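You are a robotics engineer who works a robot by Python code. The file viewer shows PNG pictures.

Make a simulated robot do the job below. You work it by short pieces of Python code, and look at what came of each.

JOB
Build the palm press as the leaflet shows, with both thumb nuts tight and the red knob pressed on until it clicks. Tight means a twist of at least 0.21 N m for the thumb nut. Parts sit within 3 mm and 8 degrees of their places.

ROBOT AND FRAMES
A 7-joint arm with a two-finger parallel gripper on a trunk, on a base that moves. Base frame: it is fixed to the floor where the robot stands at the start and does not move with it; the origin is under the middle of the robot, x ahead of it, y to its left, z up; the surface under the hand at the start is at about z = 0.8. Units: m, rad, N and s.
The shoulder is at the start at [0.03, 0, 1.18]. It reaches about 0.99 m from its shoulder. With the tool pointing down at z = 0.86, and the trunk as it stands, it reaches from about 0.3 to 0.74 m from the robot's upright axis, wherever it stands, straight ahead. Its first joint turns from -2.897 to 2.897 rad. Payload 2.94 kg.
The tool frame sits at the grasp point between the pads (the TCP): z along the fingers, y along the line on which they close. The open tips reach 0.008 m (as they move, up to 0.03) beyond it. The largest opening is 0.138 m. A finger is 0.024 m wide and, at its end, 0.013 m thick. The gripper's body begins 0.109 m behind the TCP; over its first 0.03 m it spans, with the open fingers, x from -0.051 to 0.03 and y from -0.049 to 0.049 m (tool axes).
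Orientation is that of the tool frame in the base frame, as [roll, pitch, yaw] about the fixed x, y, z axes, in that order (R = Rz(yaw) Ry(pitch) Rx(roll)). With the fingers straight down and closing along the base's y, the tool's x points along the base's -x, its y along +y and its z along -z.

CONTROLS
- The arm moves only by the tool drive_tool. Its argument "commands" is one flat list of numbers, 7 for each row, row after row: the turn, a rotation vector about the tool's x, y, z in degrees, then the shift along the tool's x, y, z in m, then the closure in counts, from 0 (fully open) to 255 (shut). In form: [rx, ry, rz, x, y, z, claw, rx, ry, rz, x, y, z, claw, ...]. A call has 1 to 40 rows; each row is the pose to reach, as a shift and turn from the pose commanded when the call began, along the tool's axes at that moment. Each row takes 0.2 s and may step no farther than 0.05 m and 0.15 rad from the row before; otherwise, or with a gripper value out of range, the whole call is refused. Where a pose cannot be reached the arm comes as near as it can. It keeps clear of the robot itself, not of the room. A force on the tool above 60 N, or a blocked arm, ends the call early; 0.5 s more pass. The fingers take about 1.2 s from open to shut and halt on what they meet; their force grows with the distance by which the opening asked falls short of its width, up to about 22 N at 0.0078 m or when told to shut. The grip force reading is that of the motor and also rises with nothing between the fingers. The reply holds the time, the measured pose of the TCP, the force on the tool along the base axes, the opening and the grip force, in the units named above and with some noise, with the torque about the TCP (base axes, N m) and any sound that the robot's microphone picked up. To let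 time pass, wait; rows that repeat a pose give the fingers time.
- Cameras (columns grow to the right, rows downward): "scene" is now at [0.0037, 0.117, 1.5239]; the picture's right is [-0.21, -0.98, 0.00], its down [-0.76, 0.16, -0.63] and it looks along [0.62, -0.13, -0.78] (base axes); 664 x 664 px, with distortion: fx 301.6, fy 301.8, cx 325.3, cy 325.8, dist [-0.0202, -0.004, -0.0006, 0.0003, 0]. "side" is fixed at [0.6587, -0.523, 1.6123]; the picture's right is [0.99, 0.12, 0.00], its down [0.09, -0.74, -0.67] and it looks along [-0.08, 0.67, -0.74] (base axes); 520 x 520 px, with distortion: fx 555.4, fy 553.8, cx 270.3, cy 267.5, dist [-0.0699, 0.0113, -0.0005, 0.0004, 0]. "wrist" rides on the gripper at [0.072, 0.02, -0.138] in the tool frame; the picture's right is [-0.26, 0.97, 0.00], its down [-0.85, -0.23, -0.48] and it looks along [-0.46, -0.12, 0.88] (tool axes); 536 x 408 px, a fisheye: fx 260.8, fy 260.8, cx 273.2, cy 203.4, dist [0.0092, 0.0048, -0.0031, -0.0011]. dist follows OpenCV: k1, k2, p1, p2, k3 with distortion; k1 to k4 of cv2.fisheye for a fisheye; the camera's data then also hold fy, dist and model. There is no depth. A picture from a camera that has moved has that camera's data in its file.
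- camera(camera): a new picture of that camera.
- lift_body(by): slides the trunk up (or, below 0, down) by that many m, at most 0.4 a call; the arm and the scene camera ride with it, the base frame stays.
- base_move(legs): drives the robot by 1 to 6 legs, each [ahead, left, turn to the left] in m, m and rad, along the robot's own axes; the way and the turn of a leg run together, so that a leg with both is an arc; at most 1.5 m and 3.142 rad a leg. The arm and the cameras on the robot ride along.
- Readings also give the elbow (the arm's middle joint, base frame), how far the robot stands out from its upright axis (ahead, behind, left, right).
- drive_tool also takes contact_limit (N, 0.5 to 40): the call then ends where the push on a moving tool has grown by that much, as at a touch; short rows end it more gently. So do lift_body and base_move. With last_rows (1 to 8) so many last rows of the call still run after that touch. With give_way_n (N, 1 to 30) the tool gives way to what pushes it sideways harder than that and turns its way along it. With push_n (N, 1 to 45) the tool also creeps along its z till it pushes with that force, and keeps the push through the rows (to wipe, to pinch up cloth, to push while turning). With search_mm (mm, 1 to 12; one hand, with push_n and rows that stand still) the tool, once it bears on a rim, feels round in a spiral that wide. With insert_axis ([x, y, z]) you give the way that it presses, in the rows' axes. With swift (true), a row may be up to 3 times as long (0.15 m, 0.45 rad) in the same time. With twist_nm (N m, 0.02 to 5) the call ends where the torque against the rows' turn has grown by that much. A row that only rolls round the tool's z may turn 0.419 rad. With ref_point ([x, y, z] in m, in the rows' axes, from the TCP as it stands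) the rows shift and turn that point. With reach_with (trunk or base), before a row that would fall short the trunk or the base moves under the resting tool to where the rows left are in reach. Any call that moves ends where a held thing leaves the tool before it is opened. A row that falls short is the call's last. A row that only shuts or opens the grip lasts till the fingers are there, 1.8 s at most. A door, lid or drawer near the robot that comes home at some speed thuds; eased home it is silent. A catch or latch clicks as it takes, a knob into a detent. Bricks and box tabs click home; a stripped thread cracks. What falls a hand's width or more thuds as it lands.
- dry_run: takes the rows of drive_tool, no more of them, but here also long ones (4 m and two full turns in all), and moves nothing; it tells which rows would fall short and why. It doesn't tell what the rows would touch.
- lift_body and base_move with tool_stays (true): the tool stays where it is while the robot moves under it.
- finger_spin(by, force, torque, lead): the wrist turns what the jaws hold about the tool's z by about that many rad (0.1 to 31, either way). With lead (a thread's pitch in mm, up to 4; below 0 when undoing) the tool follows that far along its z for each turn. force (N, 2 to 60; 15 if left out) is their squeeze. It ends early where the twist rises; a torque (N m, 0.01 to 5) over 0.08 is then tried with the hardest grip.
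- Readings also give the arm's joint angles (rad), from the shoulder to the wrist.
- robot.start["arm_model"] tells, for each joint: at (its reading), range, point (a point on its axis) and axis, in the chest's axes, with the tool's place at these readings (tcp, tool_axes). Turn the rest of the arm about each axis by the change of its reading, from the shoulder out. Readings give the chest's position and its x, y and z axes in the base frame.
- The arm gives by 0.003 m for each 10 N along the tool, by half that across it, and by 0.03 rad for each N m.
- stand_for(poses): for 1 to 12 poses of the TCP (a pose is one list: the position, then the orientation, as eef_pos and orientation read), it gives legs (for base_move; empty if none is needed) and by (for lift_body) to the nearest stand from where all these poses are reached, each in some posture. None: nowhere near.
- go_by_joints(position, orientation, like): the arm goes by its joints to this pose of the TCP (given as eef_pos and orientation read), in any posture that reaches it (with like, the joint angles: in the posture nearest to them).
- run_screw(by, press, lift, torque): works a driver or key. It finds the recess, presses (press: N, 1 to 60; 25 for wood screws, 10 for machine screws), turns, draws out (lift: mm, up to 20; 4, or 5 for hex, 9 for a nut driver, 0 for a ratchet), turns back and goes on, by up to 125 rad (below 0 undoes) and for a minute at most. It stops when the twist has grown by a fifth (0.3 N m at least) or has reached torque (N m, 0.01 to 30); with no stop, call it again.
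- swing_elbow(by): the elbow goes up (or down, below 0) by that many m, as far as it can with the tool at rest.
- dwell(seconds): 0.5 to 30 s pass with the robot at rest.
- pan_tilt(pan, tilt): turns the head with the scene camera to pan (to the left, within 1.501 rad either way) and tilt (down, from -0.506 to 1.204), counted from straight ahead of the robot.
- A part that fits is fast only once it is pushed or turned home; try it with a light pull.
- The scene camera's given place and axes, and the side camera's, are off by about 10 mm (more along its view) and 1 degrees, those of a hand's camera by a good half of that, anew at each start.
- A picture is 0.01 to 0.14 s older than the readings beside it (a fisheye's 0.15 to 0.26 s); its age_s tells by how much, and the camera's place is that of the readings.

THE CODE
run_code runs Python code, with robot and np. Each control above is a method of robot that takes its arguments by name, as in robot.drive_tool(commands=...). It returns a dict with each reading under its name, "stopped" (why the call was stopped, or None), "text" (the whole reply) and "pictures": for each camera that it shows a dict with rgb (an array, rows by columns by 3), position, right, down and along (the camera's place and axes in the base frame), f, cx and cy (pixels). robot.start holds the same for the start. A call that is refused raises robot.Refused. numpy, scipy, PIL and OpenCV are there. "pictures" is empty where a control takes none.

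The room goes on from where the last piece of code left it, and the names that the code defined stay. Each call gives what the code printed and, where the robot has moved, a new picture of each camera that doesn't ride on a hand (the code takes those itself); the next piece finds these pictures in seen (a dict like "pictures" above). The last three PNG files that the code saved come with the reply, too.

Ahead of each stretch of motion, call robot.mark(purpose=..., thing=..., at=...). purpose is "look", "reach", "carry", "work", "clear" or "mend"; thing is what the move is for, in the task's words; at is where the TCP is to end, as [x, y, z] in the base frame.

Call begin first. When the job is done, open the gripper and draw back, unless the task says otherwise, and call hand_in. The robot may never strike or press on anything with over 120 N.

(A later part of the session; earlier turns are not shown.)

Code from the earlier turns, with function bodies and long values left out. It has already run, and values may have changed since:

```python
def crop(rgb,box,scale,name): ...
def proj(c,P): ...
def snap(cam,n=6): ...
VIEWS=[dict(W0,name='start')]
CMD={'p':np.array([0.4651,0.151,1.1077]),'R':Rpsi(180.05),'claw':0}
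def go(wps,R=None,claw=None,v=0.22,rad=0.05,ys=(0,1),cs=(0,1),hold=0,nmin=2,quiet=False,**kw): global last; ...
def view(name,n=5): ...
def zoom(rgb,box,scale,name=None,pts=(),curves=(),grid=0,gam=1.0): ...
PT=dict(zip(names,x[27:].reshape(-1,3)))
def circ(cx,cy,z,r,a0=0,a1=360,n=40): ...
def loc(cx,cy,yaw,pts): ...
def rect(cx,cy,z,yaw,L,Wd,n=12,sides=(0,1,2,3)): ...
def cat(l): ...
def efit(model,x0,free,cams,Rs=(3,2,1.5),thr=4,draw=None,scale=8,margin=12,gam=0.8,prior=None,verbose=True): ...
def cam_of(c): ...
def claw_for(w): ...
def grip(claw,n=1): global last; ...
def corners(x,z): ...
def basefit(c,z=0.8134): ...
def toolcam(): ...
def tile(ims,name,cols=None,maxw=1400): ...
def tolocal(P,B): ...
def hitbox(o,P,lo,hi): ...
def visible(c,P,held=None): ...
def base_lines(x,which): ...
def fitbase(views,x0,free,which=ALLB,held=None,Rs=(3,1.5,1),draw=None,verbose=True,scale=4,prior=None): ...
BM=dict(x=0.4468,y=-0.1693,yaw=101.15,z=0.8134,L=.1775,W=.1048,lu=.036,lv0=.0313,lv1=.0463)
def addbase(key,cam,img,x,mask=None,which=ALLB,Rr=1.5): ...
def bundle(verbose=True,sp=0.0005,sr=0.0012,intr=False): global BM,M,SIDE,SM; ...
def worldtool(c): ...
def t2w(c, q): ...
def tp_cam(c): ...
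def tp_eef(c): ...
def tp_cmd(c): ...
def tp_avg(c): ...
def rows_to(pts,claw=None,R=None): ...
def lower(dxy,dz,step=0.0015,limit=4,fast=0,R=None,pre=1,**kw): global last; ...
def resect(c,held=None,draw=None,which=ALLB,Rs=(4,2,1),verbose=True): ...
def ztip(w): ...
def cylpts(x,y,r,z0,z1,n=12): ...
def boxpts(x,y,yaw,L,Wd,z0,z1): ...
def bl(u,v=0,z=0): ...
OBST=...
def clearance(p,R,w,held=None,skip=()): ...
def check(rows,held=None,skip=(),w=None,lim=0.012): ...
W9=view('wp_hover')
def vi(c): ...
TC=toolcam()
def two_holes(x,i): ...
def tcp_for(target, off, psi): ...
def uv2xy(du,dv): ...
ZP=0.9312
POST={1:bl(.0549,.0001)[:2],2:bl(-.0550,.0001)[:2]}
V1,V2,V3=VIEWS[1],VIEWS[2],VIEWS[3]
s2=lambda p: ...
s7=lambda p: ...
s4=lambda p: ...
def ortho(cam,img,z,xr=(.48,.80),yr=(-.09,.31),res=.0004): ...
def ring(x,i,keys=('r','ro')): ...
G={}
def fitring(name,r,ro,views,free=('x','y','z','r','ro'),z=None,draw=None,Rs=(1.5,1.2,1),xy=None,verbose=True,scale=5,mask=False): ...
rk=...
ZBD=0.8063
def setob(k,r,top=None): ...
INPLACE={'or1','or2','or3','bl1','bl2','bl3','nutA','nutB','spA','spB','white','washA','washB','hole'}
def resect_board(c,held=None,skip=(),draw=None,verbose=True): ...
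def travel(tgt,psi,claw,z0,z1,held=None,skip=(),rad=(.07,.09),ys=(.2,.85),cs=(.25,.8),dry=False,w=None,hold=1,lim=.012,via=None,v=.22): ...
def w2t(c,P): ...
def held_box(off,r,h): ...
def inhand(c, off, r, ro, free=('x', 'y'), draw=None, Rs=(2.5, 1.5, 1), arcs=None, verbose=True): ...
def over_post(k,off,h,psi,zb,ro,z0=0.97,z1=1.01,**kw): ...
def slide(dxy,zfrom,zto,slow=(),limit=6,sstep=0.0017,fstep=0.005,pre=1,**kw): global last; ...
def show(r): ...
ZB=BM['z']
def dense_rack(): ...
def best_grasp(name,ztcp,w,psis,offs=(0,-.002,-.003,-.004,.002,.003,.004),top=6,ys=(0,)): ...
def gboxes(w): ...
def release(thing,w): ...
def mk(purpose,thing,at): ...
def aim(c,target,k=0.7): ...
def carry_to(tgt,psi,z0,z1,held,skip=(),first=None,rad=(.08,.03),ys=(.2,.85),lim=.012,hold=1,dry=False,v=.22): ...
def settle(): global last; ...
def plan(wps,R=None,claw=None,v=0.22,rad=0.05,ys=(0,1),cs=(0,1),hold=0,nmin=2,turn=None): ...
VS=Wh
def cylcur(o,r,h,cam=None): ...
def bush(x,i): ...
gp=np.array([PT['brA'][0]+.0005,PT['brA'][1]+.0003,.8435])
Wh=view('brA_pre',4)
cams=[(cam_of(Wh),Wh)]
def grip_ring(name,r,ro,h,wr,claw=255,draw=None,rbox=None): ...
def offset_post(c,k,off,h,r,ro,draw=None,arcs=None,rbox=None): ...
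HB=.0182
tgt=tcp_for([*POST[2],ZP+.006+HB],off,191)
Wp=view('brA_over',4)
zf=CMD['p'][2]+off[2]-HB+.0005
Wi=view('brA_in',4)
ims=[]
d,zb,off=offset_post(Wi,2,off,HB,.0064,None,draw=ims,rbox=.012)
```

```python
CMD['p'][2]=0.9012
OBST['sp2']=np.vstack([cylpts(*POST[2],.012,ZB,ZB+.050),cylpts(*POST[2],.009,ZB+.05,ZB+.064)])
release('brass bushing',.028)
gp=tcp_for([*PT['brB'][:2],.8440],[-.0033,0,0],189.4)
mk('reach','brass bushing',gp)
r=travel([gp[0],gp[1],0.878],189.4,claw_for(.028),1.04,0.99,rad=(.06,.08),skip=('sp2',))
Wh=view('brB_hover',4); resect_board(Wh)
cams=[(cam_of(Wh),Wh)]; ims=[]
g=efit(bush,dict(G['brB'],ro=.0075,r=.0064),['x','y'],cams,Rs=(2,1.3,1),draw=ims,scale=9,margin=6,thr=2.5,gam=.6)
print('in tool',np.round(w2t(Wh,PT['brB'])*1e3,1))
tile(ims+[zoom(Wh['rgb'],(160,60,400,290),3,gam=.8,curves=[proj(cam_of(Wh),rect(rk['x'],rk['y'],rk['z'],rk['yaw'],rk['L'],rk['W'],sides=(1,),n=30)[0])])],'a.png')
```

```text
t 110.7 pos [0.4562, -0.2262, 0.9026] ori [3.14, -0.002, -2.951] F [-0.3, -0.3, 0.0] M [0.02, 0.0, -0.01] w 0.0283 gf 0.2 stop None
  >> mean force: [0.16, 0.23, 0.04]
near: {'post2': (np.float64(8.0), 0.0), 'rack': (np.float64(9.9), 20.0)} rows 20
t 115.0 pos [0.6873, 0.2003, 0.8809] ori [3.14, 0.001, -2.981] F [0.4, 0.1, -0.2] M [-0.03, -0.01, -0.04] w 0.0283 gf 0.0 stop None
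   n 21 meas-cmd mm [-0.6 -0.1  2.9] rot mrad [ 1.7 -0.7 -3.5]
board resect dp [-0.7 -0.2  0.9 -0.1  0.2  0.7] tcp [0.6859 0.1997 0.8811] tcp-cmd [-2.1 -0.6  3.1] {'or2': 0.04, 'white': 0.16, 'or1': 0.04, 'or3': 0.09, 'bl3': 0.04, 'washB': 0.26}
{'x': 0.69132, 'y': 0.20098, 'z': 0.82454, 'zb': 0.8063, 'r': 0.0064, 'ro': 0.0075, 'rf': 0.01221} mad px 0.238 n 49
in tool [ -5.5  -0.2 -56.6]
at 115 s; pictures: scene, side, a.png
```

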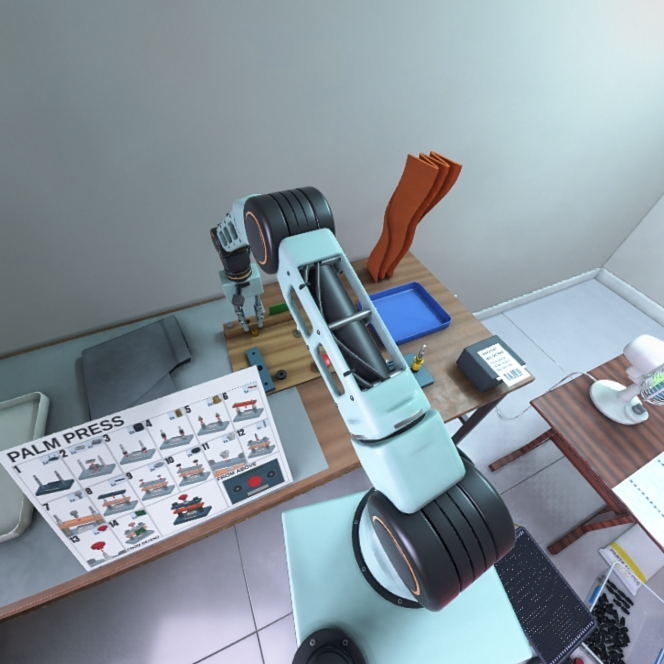

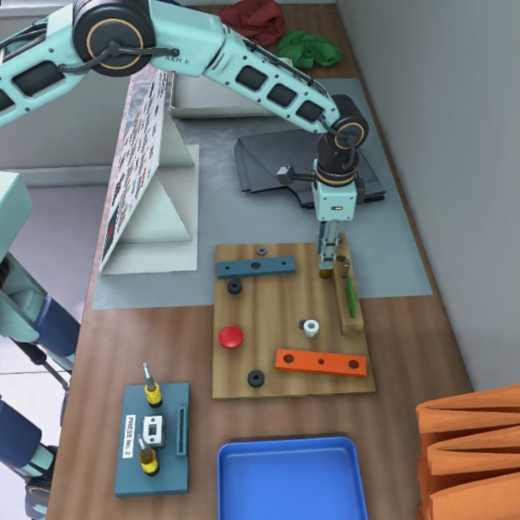

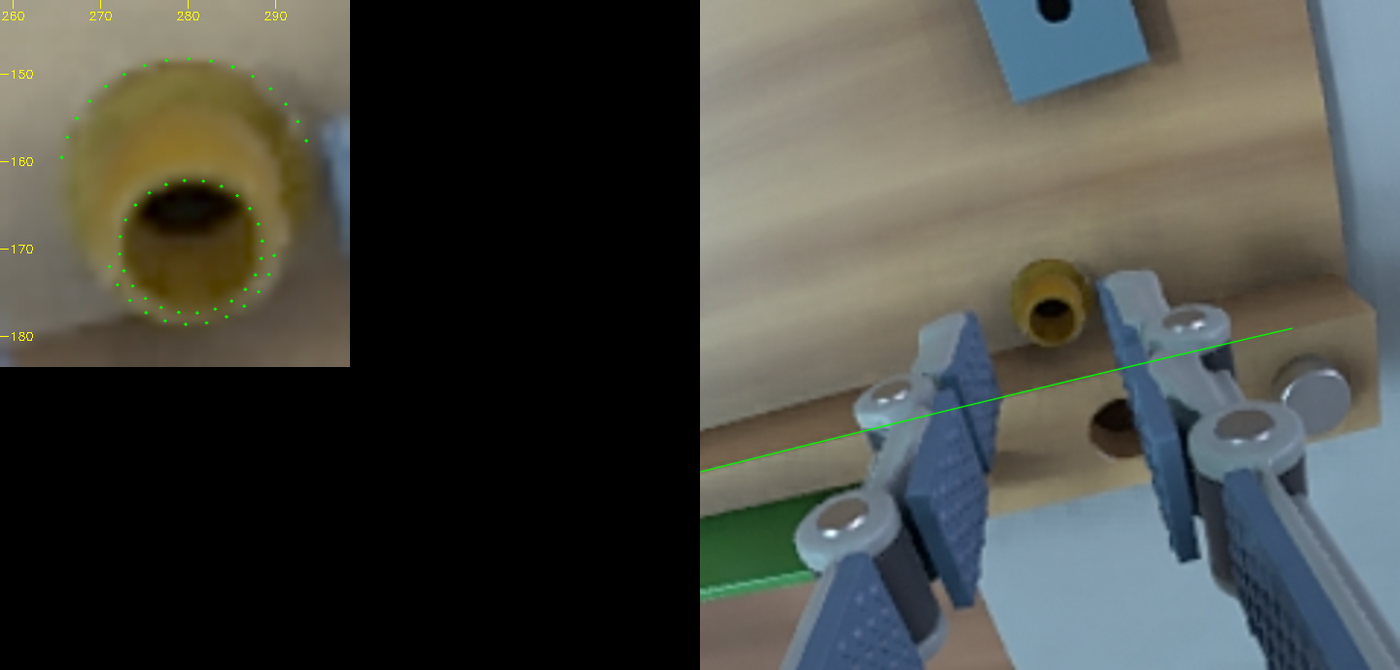

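```python
r=go([aim(Wh,gp,0.6)],v=0.07)
ims=[]
off=grip_ring('brB',.0064,None,HB,(.014,.021),draw=ims,rbox=.012)
mk('carry','brass bushing',[*POST[1],0.902])
tgt=tcp_for([*POST[1],ZP+.005+HB],off,191)
r=carry_to(tgt,191,0.99,1.025,held_box(off,.012,HB),skip=('post1',),hold=1,rad=(.1,.035),first=np.array([-.003,-.0005,.002]))
Wp=view('brB_over',4); d,zb,off=offset_post(Wp,1,off,HB,.0064,None,draw=ims,rbox=.012)
tile(ims+[zoom(Wp['rgb'],(140,60,380,280),2.5)],'a.png')
```

```text
t 116.4 pos [0.6904, 0.2018, 0.8433] ori [3.14, 0.001, -2.981] F [-0.1, 0.1, -0.3] M [0.02, -0.01, 0.0] w 0.0283 gf 0.1 stop None
   n 6 meas-cmd mm [1.2 1.1 1.2] rot mrad [ 1.7 -0.7 -3.5]
t 117.2 pos [0.6903, 0.2019, 0.8435] ori [3.14, 0.001, -2.981] F [-1.3, 0.3, 0.0] M [-0.02, -0.01, 0.02] w 0.0171 gf 22.3 stop None
  >> mean force: [-0.01, 0.06, 0.01]
board resect dp [-1.1 -0.2  0.9 -0.6 -0.1  0.1] tcp [0.6888 0.2013 0.8439] tcp-cmd [-0.4  0.5  1.8] {'or2': 0.13, 'white': 0.17, 'or1': 0.08, 'or3': 0.07, 'bl3': 0.05, 'washB': 0.26}
expected in hand [ -2.33   0.75 -19.38]
{'x': -0.00324, 'y': -0.00116, 'z': -0.01938, 'r': 0.0064, 'ro': 0.0} mad px 0.442 n 25
near: {'rack': (np.float64(0.0), 0.0), 'rod': (np.float64(10.6), 0.0)} rows 18
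t 121.1 pos [0.4331, -0.1197, 0.9745] ori [-3.14, 0.001, -2.954] F [0.1, 0.2, -0.3] M [0.03, 0.03, -0.03] w 0.0171 gf 21.7 stop None
resect dp [ 0.71 -0.47  1.96  0.    0.   -1.16] tcp [ 0.4326 -0.1199  0.9767] local mm [ 53.23   4.45 158.54] psi 190.69 tcp-cmd [-1.  -0.7  3. ]
{'x': -0.00327, 'y': -0.00058, 'z': -0.01938, 'r': 0.0064, 'ro': 0.0} mad px 0.239 n 29
bottom z 0.9392 local z mm 121.0 needs xy mm [0.81 1.36]
at 121 s; pictures: scene, side, a.png
```

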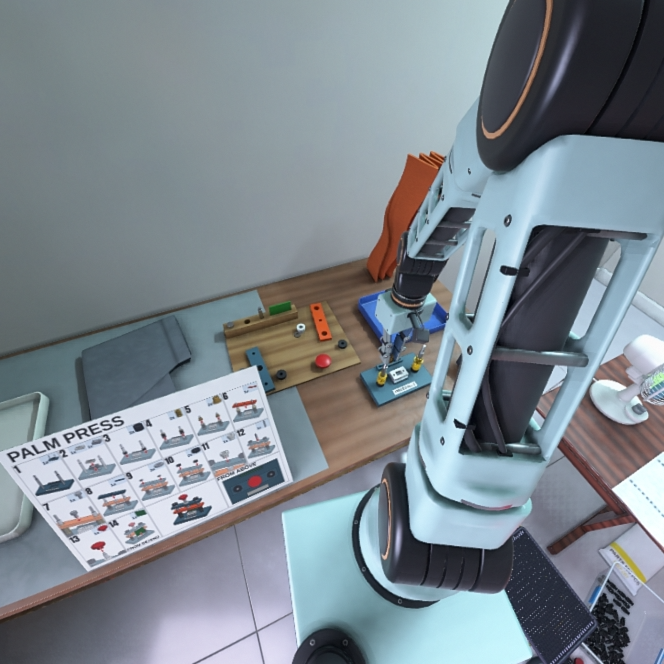

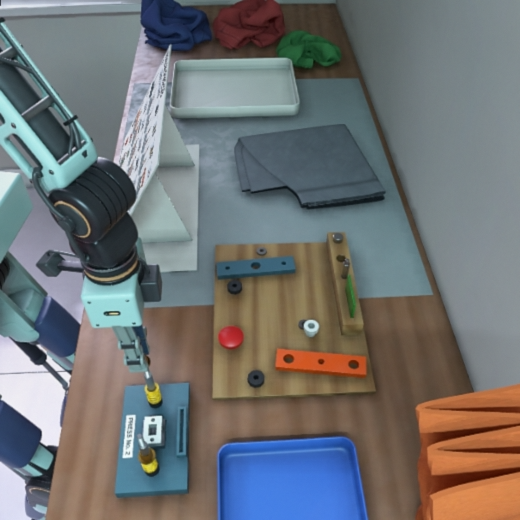

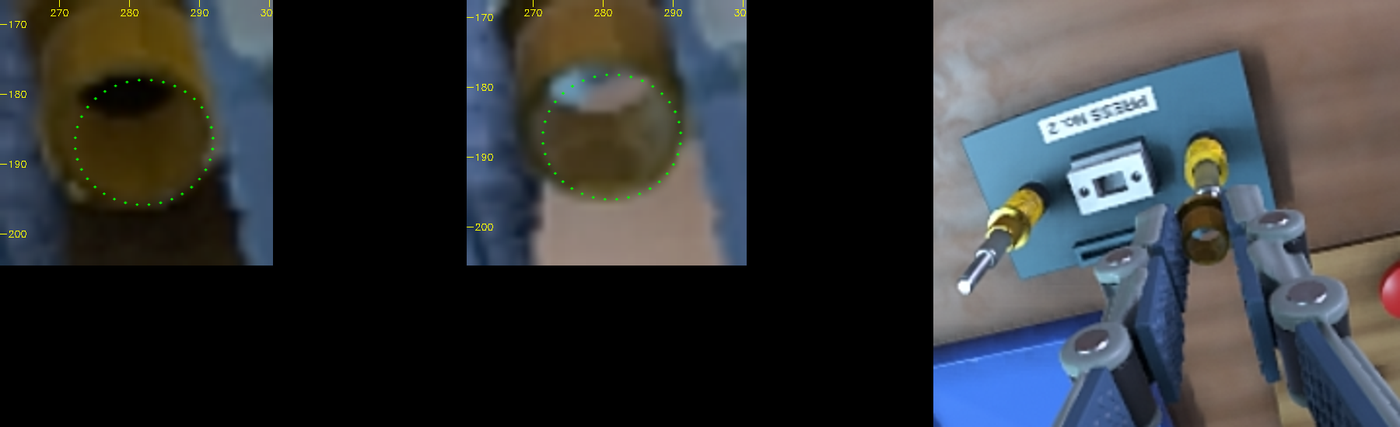

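```python
off=np.array([-.00235,0,-.01938])
WpA=[c for c in VIEWS if c['name']=='brA_over'][0]
tile([zoom(c['rgb'],(258,152,300,200),12,curves=cylcur(o,.0063,HB)+[cylcur(o-[0,0,HB-.004],.012,.004)[1]],gam=.7,grid=10) for c,o in ((WpA,np.array([-.0006,0,-.0195])),(Wp,off))],'a.png')
b=t2w(Wp,off-[0,0,HB])[0]; d=POST[1]-b[:2]; print(d,b)
zf=CMD['p'][2]+off[2]-HB+.0018
r=slide(d*.75,zf,ZB+.0455-.002,slow=((ZB+.090,ZB+.082),(ZB+.050,ZB)),pre=1,limit=5)
Wi=view('brB_in',4); p=resect(Wi,held_box(off,.012,HB)); print('bottom local',tolocal(t2w(Wi,off-[0,0,HB]),BM)*1e3)
zoom(Wi['rgb'],(100,60,400,300),3,'b.png')
```

```text
[0.00160583 0.00209888] [ 0.43495457 -0.11951755  0.93915802]
t 126.4 pos [0.4336, -0.1178, 0.9012] ori [-3.14, 0.003, -2.954] F [-0.4, -1.8, 0.7] M [0.02, -0.01, 0.05] w 0.0171 gf 21.8 stop stopped in row 23: the force on the tool changed by as much as was asked
   went down mm 73.3 of 76.3 rows 23
resect dp [ 1.03 -0.08  0.57  0.    0.   -1.25] tcp [ 0.4347 -0.1176  0.9021] local mm [55.1   1.99 83.95] psi 190.73 tcp-cmd [-0.1  0.   0.9]
bottom local [[54.99696243 -0.43891682 46.37739293]]
at 126 s; pictures: scene, side, a.png, b.png
```

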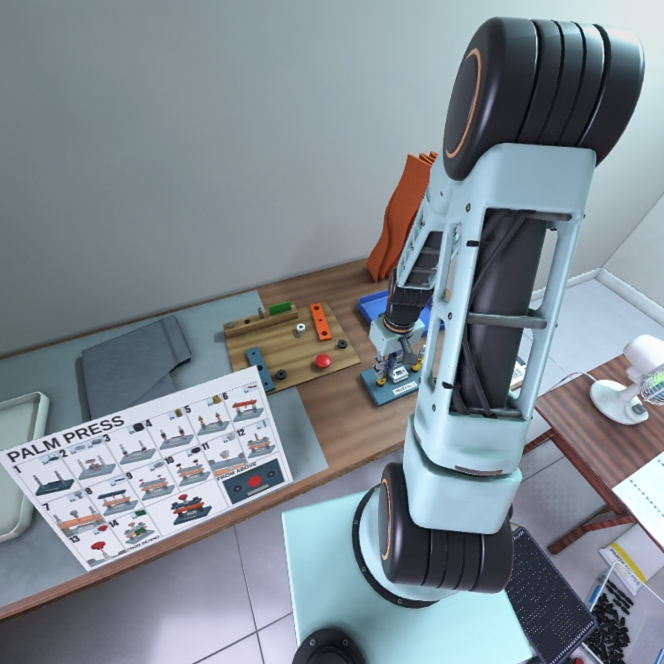

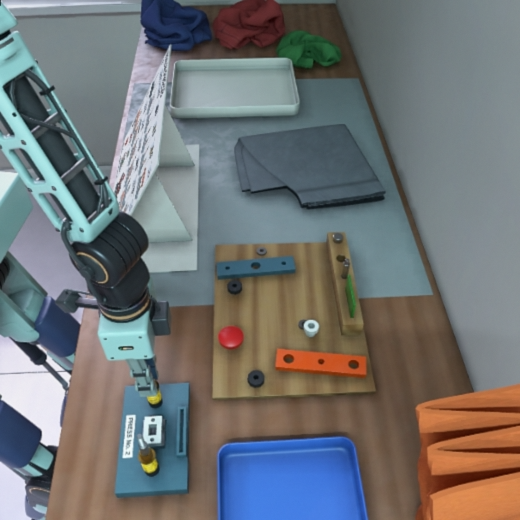

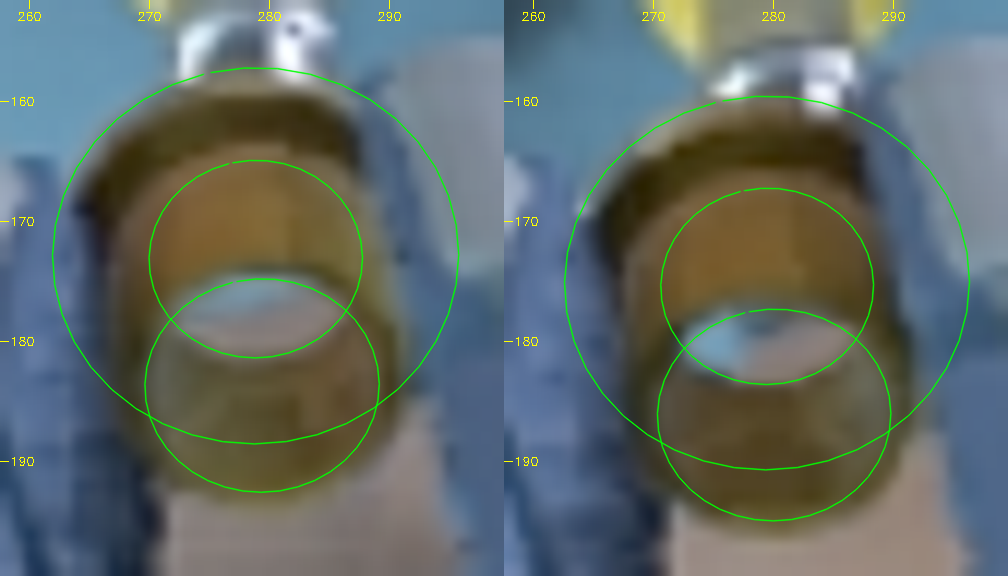

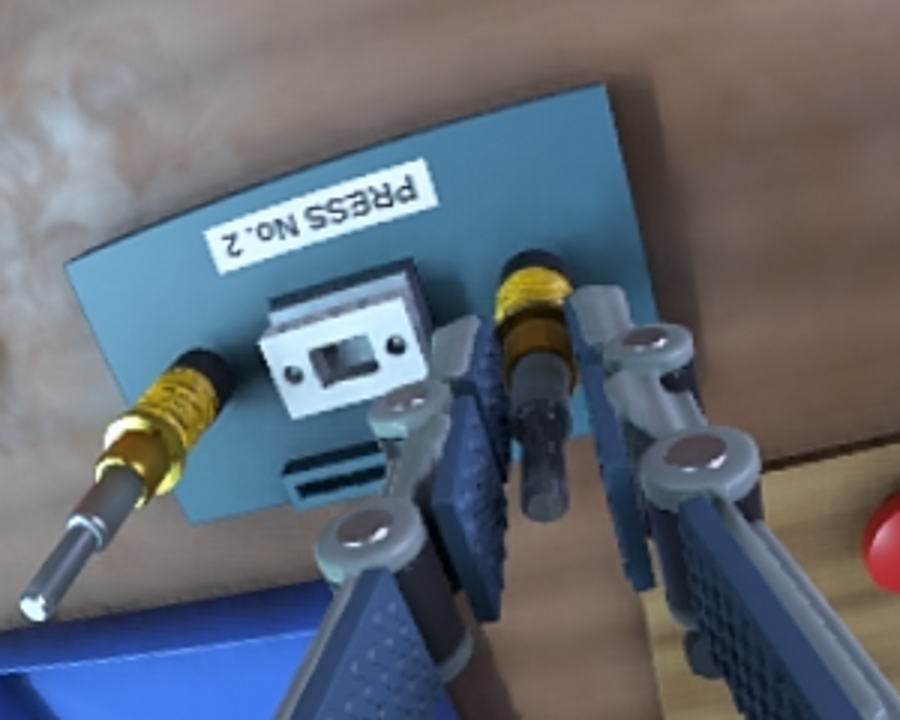

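```python
CMD['p'][2]=0.9015
OBST['sp1']=np.vstack([cylpts(*POST[1],.012,ZB,ZB+.050),cylpts(*POST[1],.009,ZB+.05,ZB+.064)])
ims=[]
ob=efit(lambda x,i:rect(x['x'],x['y'],x['z'],x['yaw'],x['L'],x['W'],n=16),dict(x=.6939,y=-.0074,z=.8181,yaw=.94,L=.15,W=.034),['x','y','yaw','L','W'],[(cam_of(c),c) for c in(VS,W9,V2)],Rs=(3,1.5,1))
OBST['orange']=boxpts(ob['x'],ob['y'],ob['yaw'],ob['L'],ob['W'],ZBD,.818)
release('brass bushing',.028)
gp=np.array([PT['or2'][0]+.0007,PT['or2'][1],.8388])
mk('reach','orange bar',gp)
r=travel(gp,180.9,claw_for(.047),1.03,0.98,rad=(.055,.08),skip=('sp1',),cs=(.3,.7))
Wh=view('or_pre',4); resect_board(Wh)
print('in tool',np.round(w2t(Wh,PT['or2'])*1e3,1))
crop(Wh['rgb'],(100,0,440,340),2.5,'a.png')
```

```text
{'x': 0.69395, 'y': -0.00729, 'z': 0.8181, 'yaw': 0.86, 'L': 0.15161, 'W': 0.03568} mad px 0.11 n 191
t 126.9 pos [0.4335, -0.1177, 0.9011] ori [-3.14, 0.003, -2.954] F [0.3, 1.0, -0.2] M [0.02, 0.01, 0.0] w 0.0282 gf 0.1 stop None
  >> mean force: [-0.25, -0.49, -0.01]
near: {'post1': (np.float64(8.0), 0.0), 'orange': (np.float64(5.6), 14.5)} rows 16
t 130.4 pos [0.6949, -0.0074, 0.8388] ori [-3.139, -0.003, -3.127] F [-0.1, 0.7, -0.4] M [0.06, 0.01, 0.0] w 0.0459 gf 0.1 stop None
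   n 17 meas-cmd mm [ 0.3 -0.   0. ] rot mrad [-2.6  3.  -1.1]
board resect dp [-0.2 -0.2  1.5 -0.4 -0.7  0.2] tcp [ 0.6944 -0.0072  0.8398] tcp-cmd [-0.2  0.2  1. ] {'or2': 0.02, 'white': 0.05, 'nutB': 0.02, 'or1': 0.14, 'or3': 0.16, 'washB': 0.18}
in tool [  0.5   0.1 -21.7]
at 130 s; pictures: scene, side, a.png
```

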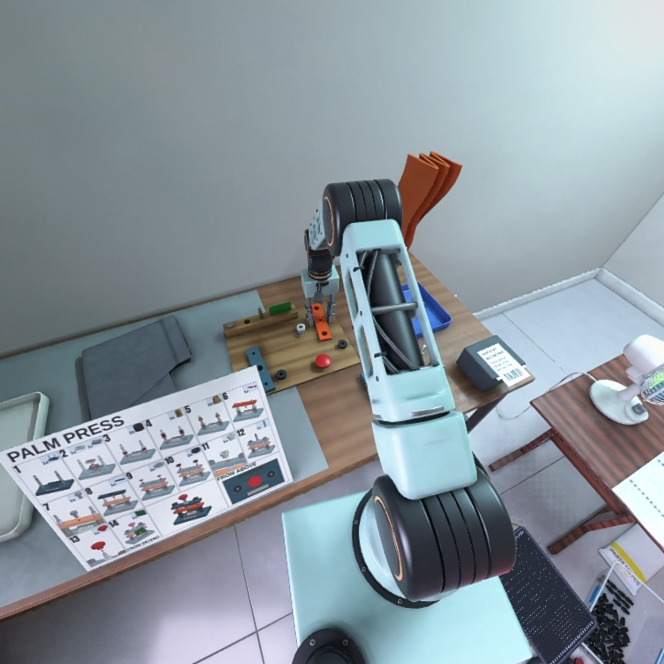

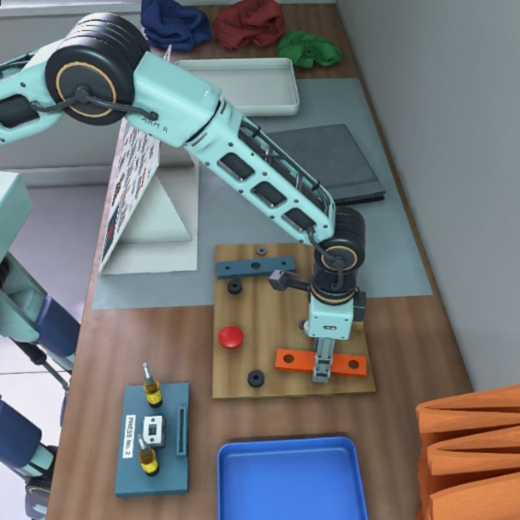

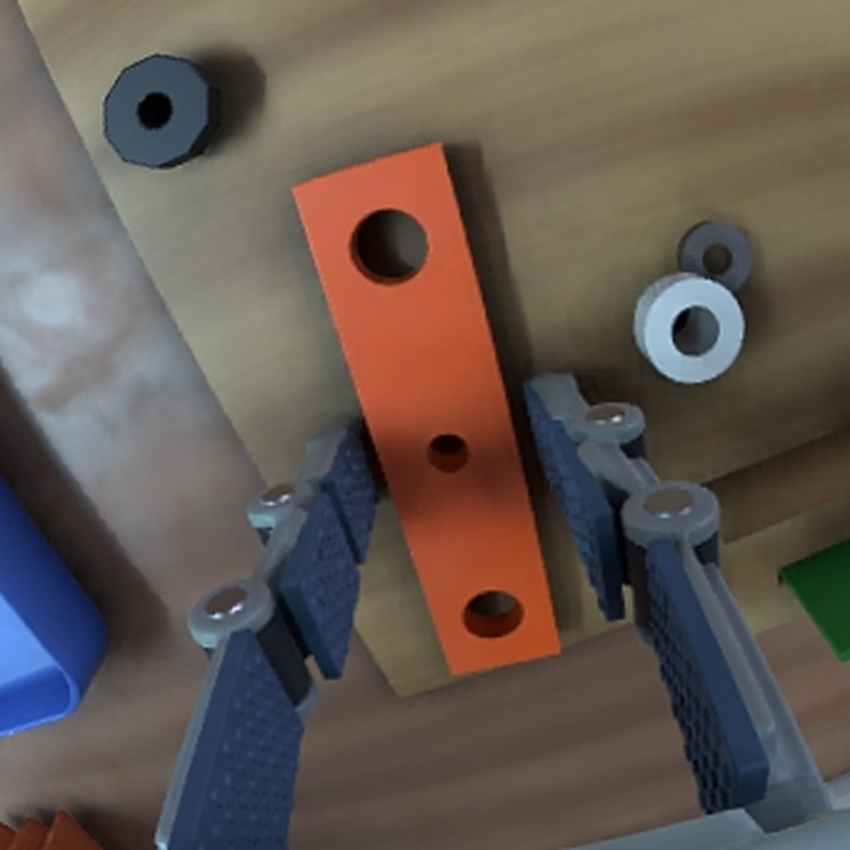

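```python
def barholes(x,i):
    l=[]
    for s_,rr in((1,x['re']),(0,x['rm']),(-1,x['re'])):
        c=loc(x['x'],x['y'],x['yaw'],[(s_*x['s']/2,0,0)])[0]; P,T_=circ(c[0],c[1],x['z'],rr,n=36)
        P[:,2]+=(P[:,0]-x['x'])*np.tan(np.radians(x['ang'])); l.append((P,T_))
    return cat(l)
r=grip(255); Wg=view('or_grip',4); assert .031<r['grip_width']<.039
for k in('or1','or2','or3'): INPLACE.discard(k)
OBST.pop('orange'); ims=[]
hb=efit(barholes,dict(x=.0005,y=0,z=-.0215,yaw=0,ang=0,s=.11,re=.0091,rm=.005),['x','y','z','yaw','re','rm'],[(TC,Wg)],Rs=(2.5,1.5,1),draw=ims,scale=3)
HO=.012; off=np.array([hb['x'],hb['y'],hb['z']])
ORBOX=((off[0]-.077,-.018,-off[2]),(off[0]+.077,.018,-off[2]+HO))
psi=BM['yaw']+180-hb['yaw']
tgt=tcp_for([*((POST[1]+POST[2])/2),ZB+.070+HO],off,psi)
mk('carry','orange bar',tgt-[0,0,.02])
p=CMD['p']; wps=[[p[0],p[1],.99],[tgt[0],tgt[1],1.03],tgt]
rows=plan(wps,R=psi,rad=[.1,.035],ys=(.12,.68),v=.2)[0]
for r_ in rows[-9:]: print(np.round((CMD['p']+CMD['R']@r_[3:6]-tgt)*1e3,1),round(r_[2],1))
_=check(rows,held=ORBOX,w=.035,skip=('post1','post2'),lim=.02)
```

```text
t 131.2 pos [0.6949, -0.0074, 0.839] ori [-3.139, -0.002, -3.127] F [0.1, -0.1, 0.2] M [0.0, -0.03, -0.02] w 0.0362 gf 21.6 stop None
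  >> mean force: [-0.35, -0.1, 0.26]
{'x': -0.00027, 'y': -1e-05, 'z': -0.02083, 'yaw': 0.02, 'ang': 0.0, 's': 0.11, 're': 0.00919, 'rm': 0.00546} mad px 0.115 n 108
[ 22.9  15.2 104.8] -100.1
[ 5.4  3.6 96.8] -100.1
[ 0.   0.  74.8] -100.1
[ 0.   0.  51.6] -100.1
[ 0.   0.  31.2] -100.1
[ 0.   0.  16.3] -100.1
[0.  0.  6.5] -100.1
[0.  0.  1.3] -100.1
[0. 0. 0.] -100.1
near: {'white': (np.float64(16.2), 0.0), 'sp2': (np.float64(6.0), 26.0), 'sp1': (np.float64(6.0), 26.0)} rows 26
at 131 s; pictures: scene, side
```

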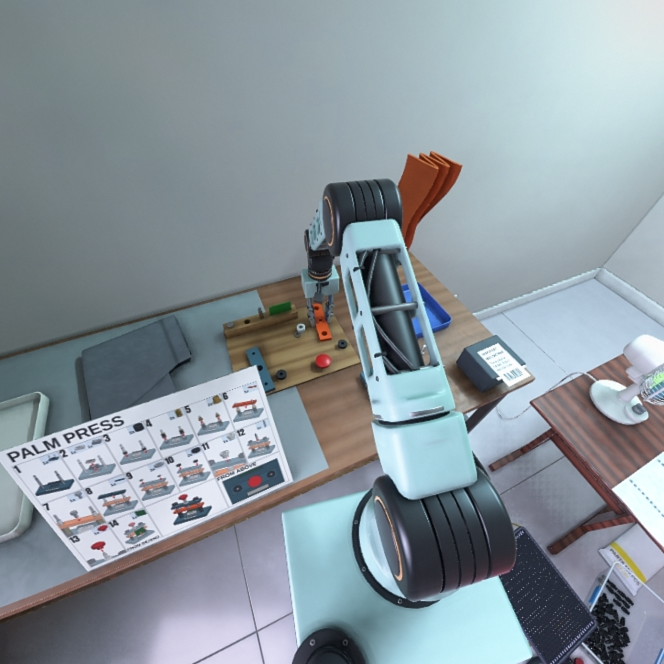

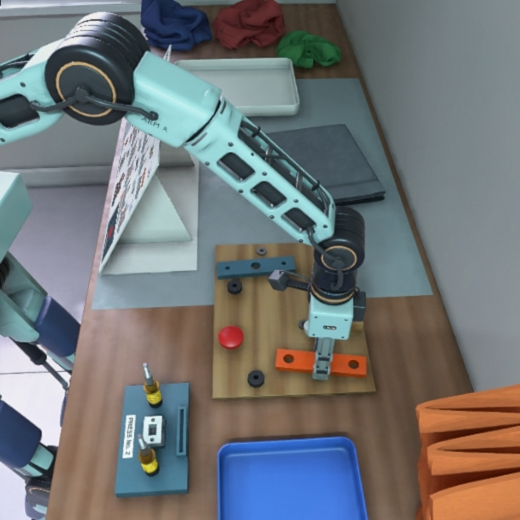

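```python
def bar_offset(c,hb,h,box,draw=None,free=('x','y','z','yaw','ang')):
    resect(c,box); x=efit(barholes,hb,list(free),[(TC,c)],Rs=(2,1.3,1),draw=draw,scale=3)
    E=loc(x['x'],x['y'],x['yaw'],[(-x['s']/2,0,0),(x['s']/2,0,0)]); E[:,2]=x['z']-h+(E[:,0]-x['x'])*np.tan(np.radians(x['ang'])); E[:,0]+=h*np.tan(np.radians(x['ang']))
    Wd=t2w(c,E); d=np.array([POST[1],POST[2]])-Wd[:,:2]
    v1=Wd[0]-Wd[1]; v2=POST[1]-POST[2]; dy=np.degrees(np.arctan2(v2[1],v2[0])-np.arctan2(v1[1],v1[0]))
    print('bottom local z mm',np.round((Wd[:,2]-ZB)*1e3,1),'needs xy mm',np.round(d*1e3,2).tolist(),'dyaw',round(dy,2)); return d.mean(0),dy,Wd[:,2].mean(),x
tgt=tcp_for([*((POST[1]+POST[2])/2),ZP+.005+HO],off,psi)
r=carry_to(tgt,psi,0.99,1.025,ORBOX,skip=('post1','post2'),hold=1,rad=(.1,.035),ys=(.12,.75))
Wp=view('or_over',4); ims=[]; d,dy,zb,hb2=bar_offset(Wp,hb,HO,ORBOX,ims)
tile(ims+[zoom(Wp['rgb'],(160,20,400,300),2.5)],'a.png')
```

```text
near: {} rows 23
t 136.5 pos [0.4468, -0.1724, 0.9681] ori [3.139, 0.002, -1.381] F [0.1, -1.2, -1.3] M [-0.02, -0.01, -0.01] w 0.0362 gf 22.3 stop None
resect dp [ 0.2   0.23 -0.56  0.    0.    0.28] tcp [ 0.4459 -0.172   0.9677] local mm [ -0.48   1.35 149.52] psi 280.93 tcp-cmd [-1.2 -0.4 -1.3]
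{'x': -0.00022, 'y': -0.00018, 'z': -0.02058, 'yaw': 0.06, 'ang': 0.12, 's': 0.11, 're': 0.00919, 'rm': 0.00546} mad px 0.122 n 106
bottom local z mm [117.  116.9] needs xy mm [[1.42, 0.35], [1.46, 0.46]] dyaw 0.03
at 136 s; pictures: scene, side, a.png
```

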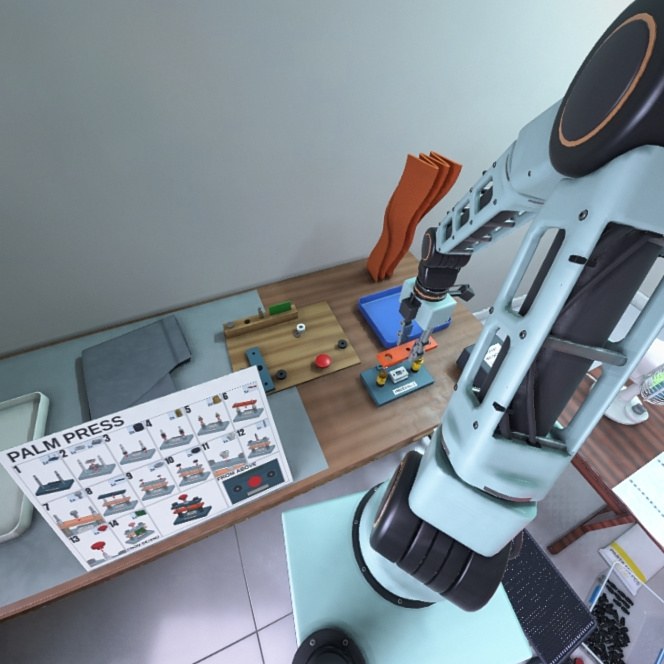

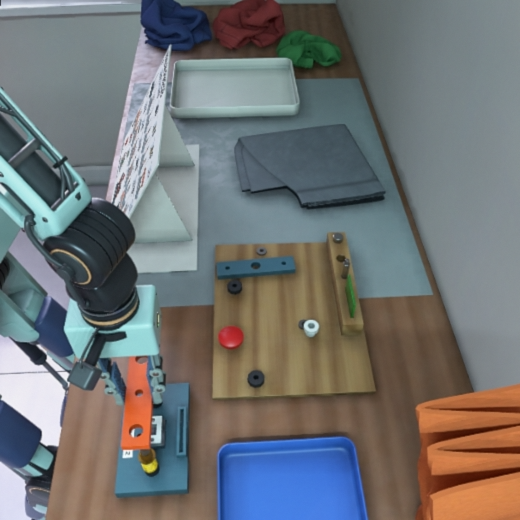

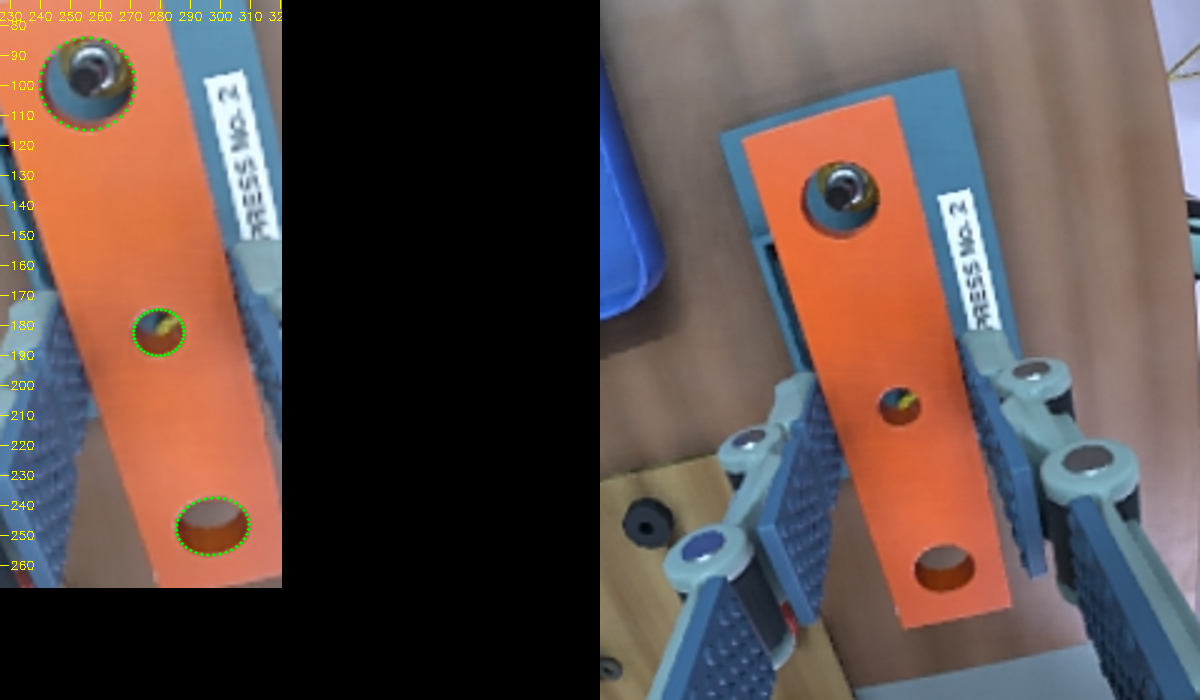

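```python
zf=zb+.001
r=slide(d*.75,zf,ZB+.0497-.002,slow=((ZB+.068,ZB+.060),(ZB+.054,ZB)),pre=0,limit=5)
Wi=view('or_in',4); ims=[]; resect(Wi,ORBOX); print('bar top local',tolocal(t2w(Wi,[hb2['x'],hb2['y'],hb2['z']]),BM)*1e3)
zoom(Wi['rgb'],(160,20,400,320),3,'a.png')
```

```text
t 140.8 pos [0.4471, -0.1718, 0.9004] ori [3.141, 0.0, -1.381] F [-0.3, 0.4, 3.0] M [-0.04, -0.02, 0.0] w 0.0362 gf 22.4 stop None
   went down mm 67.7 of 70.2 rows 20
resect dp [ 0.83  0.6  -0.5   0.    0.    0.73] tcp [ 0.4473 -0.1713  0.8997] local mm [-0.06 -0.13 81.46] psi 280.96 tcp-cmd [-0.9 -0.   0.9]
bar top local [[ 0.16935925  0.05708222 60.88319701]]
at 141 s; pictures: scene, side, a.png
```

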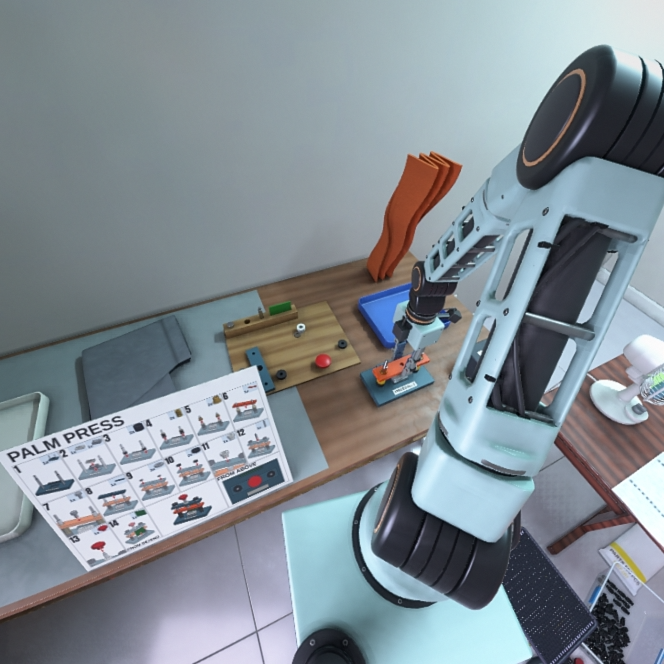

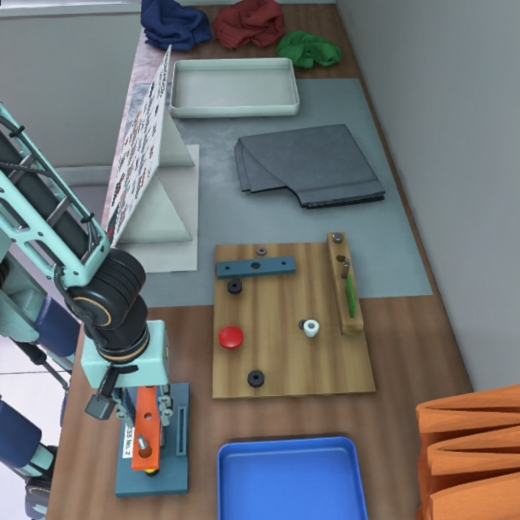

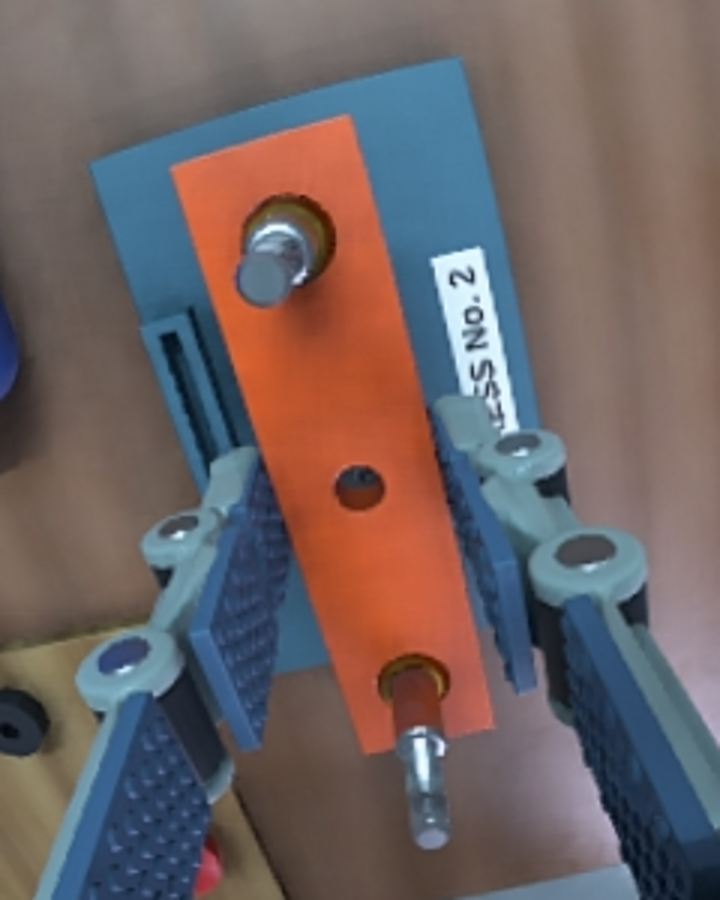

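```python
WA2=[c for c in VIEWS if c['name']=='brA_pre'][0]; WB2=[c for c in VIEWS if c['name']=='brB_hover'][0]
ims=[]
cams=[(cam_of(c),c) for c in(WA2,WB2,VS,V2)]
def head(x,i):
    cam=cams[i][0]; a=np.degrees(np.arctan2(cam['position'][1]-x['y'],cam['position'][0]-x['x']))
    return cat([circ(x['x'],x['y'],x['z'],x['r'],a+95,a+265,n=18),circ(x['x'],x['y'],x['zb'],x['r'],a-80,a+80,n=16)])
pu=efit(head,dict(x=.7103,y=.268,z=.846,zb=rk['z'],r=.0102),['x','y','z','r'],cams,Rs=(2,1.3,1),draw=ims,scale=7,margin=6)
tile(ims,'a.png')
release('orange bar',.046)
Wr=view('or_rel',4); resect(Wr,ORBOX); cam=cam_of(Wr)
oh=efit(lambda x,i:cat([circ(x['x'],x['y'],x['z'],x['r']),rect(x['x'],x['y'],x['z'],x['yaw'],x['L'],x['W'],n=24,sides=(2,))]),dict(x=BM['x'],y=BM['y'],z=ZB+.0615,r=.00546,yaw=101,L=.1516,W=.0357),['x','y','r','L','yaw'],[(cam,Wr)],Rs=(2,1.3,1))
print(tolocal([oh['x'],oh['y'],oh['z']],BM)*1e3)
OBST['ram']=boxpts(BM['x'],BM['y'],BM['yaw'],.152,.036,ZB+.049,ZB+.0615)
gp=np.array([pu['x'],pu['y'],rk['z']+.0015+.0302])
mk('reach','punch',gp)
r=travel([gp[0],gp[1],0.892],281,claw_for(.032),1.03,0.99,rad=(.06,.07),skip=('ram',))
Wh=view('pu_hover',4); resect_board(Wh); cams=[(cam_of(Wh),Wh)]; ims=[]
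p2=efit(head,pu,['x','y'],cams,Rs=(2,1.3,1),draw=ims,scale=9,margin=6)
print('in tool',np.round(w2t(Wh,[p2['x'],p2['y'],p2['z']])*1e3,1))
tile(ims+[zoom(Wh['rgb'],(160,20,400,290),2.5,gam=.8)],'b.png')
```

```text
{'x': 0.71067, 'y': 0.26732, 'z': 0.84701, 'zb': 0.83859, 'r': 0.01022} mad px 0.188 n 123
t 141.8 pos [0.4471, -0.1718, 0.9005] ori [3.141, 0.0, -1.381] F [-0.5, 0.3, 0.2] M [0.02, 0.02, 0.01] w 0.0457 gf 0.0 stop None
  >> mean force: [0.35, -0.21, -0.11]
resect dp [ 0.86  0.74 -0.46  0.    0.    0.56] tcp [ 0.4473 -0.1712  0.8998] local mm [ 0.05 -0.18 81.58] psi 280.95 tcp-cmd [-0.9  0.1  1. ]
{'x': 0.44703, 'y': -0.17135, 'z': 0.8797, 'r': 0.00539, 'yaw': 100.92, 'L': 0.15121, 'W': 0.0357} mad px 0.07 n 64
[[-0.0416919   0.13624715 61.5       ]]
near: {} rows 20
t 146.3 pos [0.7101, 0.2656, 0.8908] ori [-3.138, 0.0, -1.384] F [-0.3, -0.2, 0.3] M [0.01, -0.01, -0.04] w 0.0317 gf 0.2 stop None
   n 21 meas-cmd mm [-0.6 -1.7 -1.2] rot mrad [ 0.7 -3.5 -5.2]
board resect dp [-0.2  0.6  0.5  0.1  0.2 -0.7] tcp [0.7092 0.2672 0.8918] tcp-cmd [-1.5 -0.1 -0.2] {'washA': 0.03, 'bl2': 0.03, 'bl1': 0.04, 'hole': 0.08, 'bl3': 0.19}
{'x': 0.7107, 'y': 0.26709, 'z': 0.84701, 'zb': 0.83859, 'r': 0.01022} mad px 0.215 n 33
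in tool [  0.4   1.4 -44.8]
at 146 s; pictures: scene, side, a.png, b.png
```

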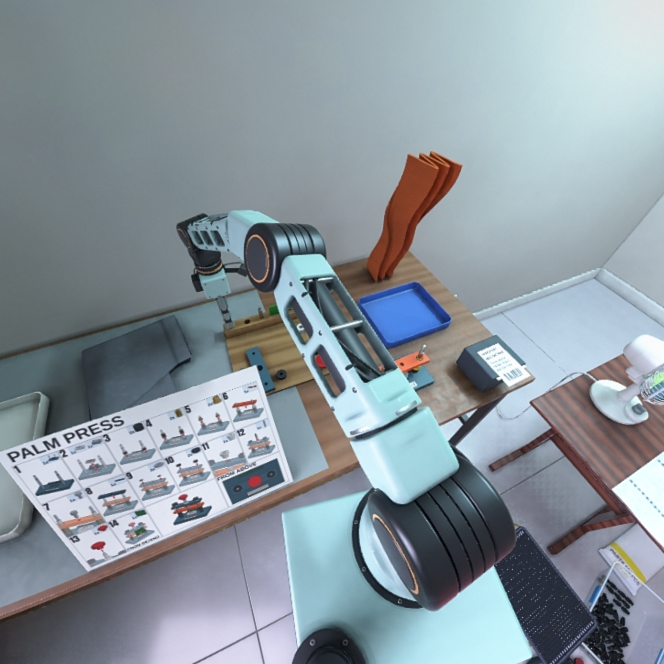

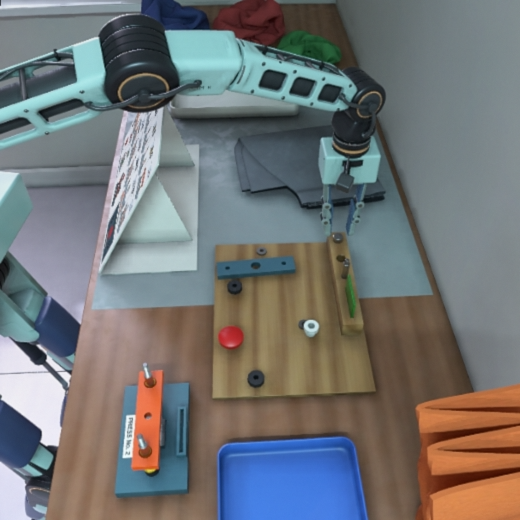

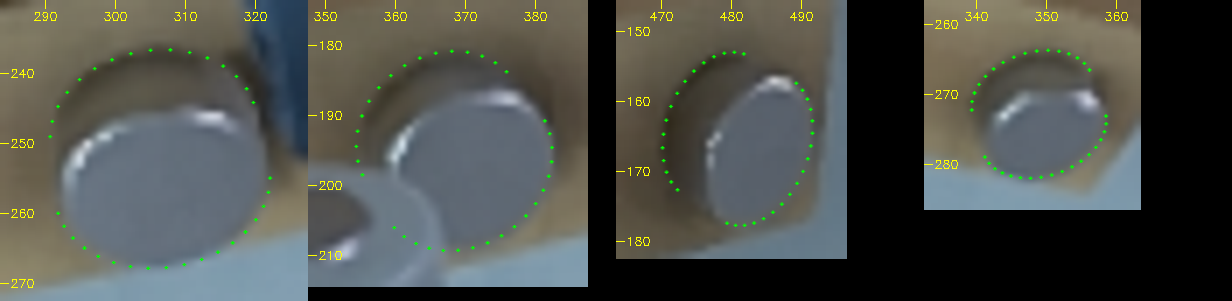

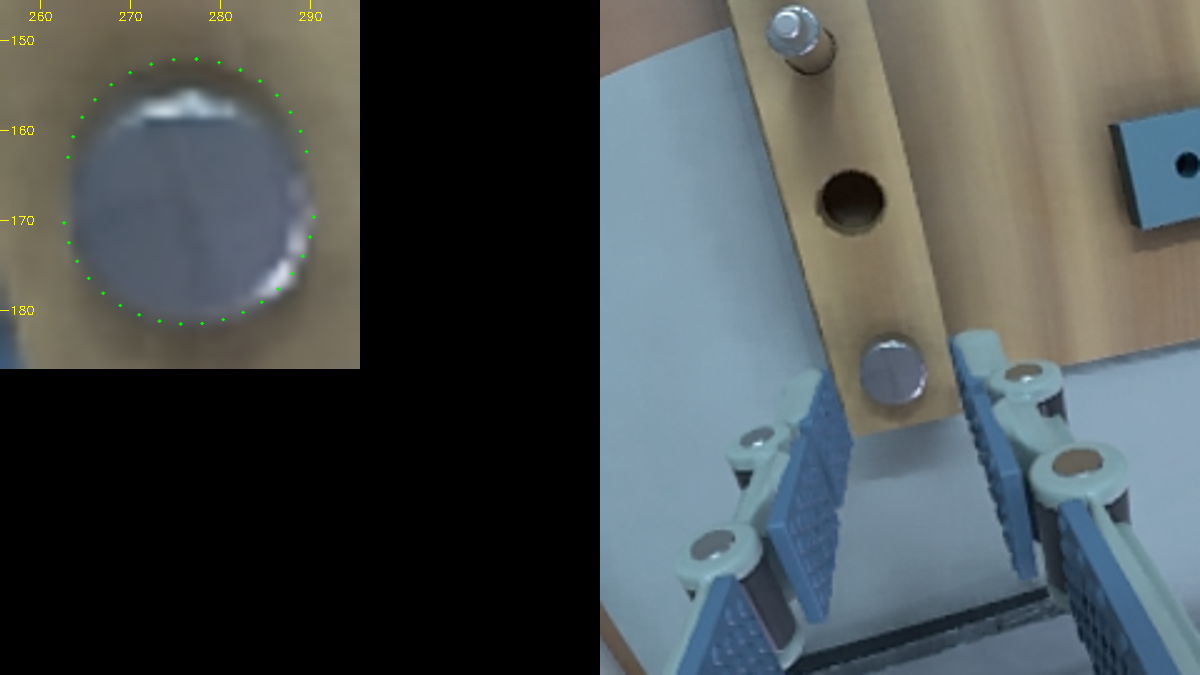

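```python
gp=np.array([p2['x'],p2['y'],rk['z']+.0016+.0302])
r=go([aim(Wh,gp,0.7)],v=0.06)
r=grip(255); Wg=view('pu_grip',4); assert .016<r['grip_width']<.023
OBST.pop('punch'); resect_board(Wg,held=((-.012,-.012,.02),(.012,.012,.035)))
off=w2t(Wg,[p2['x'],p2['y'],rk['z']]); print('head bottom in hand',np.round(off*1e3,2)); off[1]=0
PUBOX=((off[0]-.0105,-.0105,-off[2]-.01),(off[0]+.0105,.0105,-off[2]+.032))
OH=np.array([oh['x'],oh['y'],oh['z']])
tgt=tcp_for(OH+[0,0,.038],off,281)
mk('carry','punch',tgt-[0,0,.038])
r=carry_to(tgt,281,1.02,1.045,PUBOX,skip=('rack',),hold=1,rad=(.1,.04))
Wp=view('pu_over',5); resect(Wp,PUBOX); print('head bottom local',tolocal(t2w(Wp,off),BM)*1e3)
Ds=snap('side',4)
cur=[proj(TC,circ(off[0],0,z,r_,0,358)[0]) for z,r_ in((off[2],.01),(off[2]+.009,.01),(off[2]-.02,.005),(off[2]-.03,.005))]
tile([zoom(Wg['rgb'],(255,145,305,210),10,curves=cur[:2],gam=.7,grid=10),zoom(Wp['rgb'],(255,145,305,210),10,curves=cur,gam=.7,grid=10),zoom(Wp['rgb'],(255,145,305,210),10,gam=.7,grid=10)],'a.png')
zoom(Ds['rgb'],(115,385,180,450),10,'b.png',grid=10,pts=proj(SIDE,t2w(Wp,[off,off-[0,0,.01],off-[0,0,.02],off-[0,0,.03]])))
```

```text
t 147.2 pos [0.7115, 0.2669, 0.8709] ori [-3.138, 0.002, -1.384] F [0.2, 1.0, 0.8] M [0.02, 0.0, -0.01] w 0.0317 gf 0.0 stop None
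   n 3 meas-cmd mm [-0.2 -0.3  0.4] rot mrad [ 2.6 -3.2 -5.2]
t 148.0 pos [0.7117, 0.2666, 0.8706] ori [-3.138, 0.0, -1.384] F [-0.1, -0.4, 0.5] M [-0.01, 0.02, -0.02] w 0.0194 gf 22.1 stop None
  >> mean force: [0.01, 0.24, -0.23]
board resect dp [-0.3 -0.3 -0.1 -0.1  0.   0.2] tcp [0.7109 0.2665 0.8703] tcp-cmd [-0.8 -0.7 -0.3] {'washA': 0.03, 'bl2': 0.08, 'hole': 0.01, 'bl3': 0.08}
head bottom in hand [ -0.66  -0.18 -31.67]
near: {'ram': (np.float64(6.0), 21.0)} rows 21
t 152.5 pos [0.448, -0.1711, 0.9481] ori [-3.138, 0.0, -1.384] F [-0.2, -0.4, 0.8] M [-0.01, 0.0, -0.02] w 0.0193 gf 22.3 stop None
resect dp [-0.83  0.01 -0.55  0.    0.    0.26] tcp [ 0.4468 -0.171   0.9477] local mm [  0.34   0.33 129.47] psi 280.74 tcp-cmd [-0.4  1.  -1.7]
head bottom local [[ 1.01287672  0.22866862 97.80216654]]
at 153 s; pictures: scene, side, a.png, b.png
```

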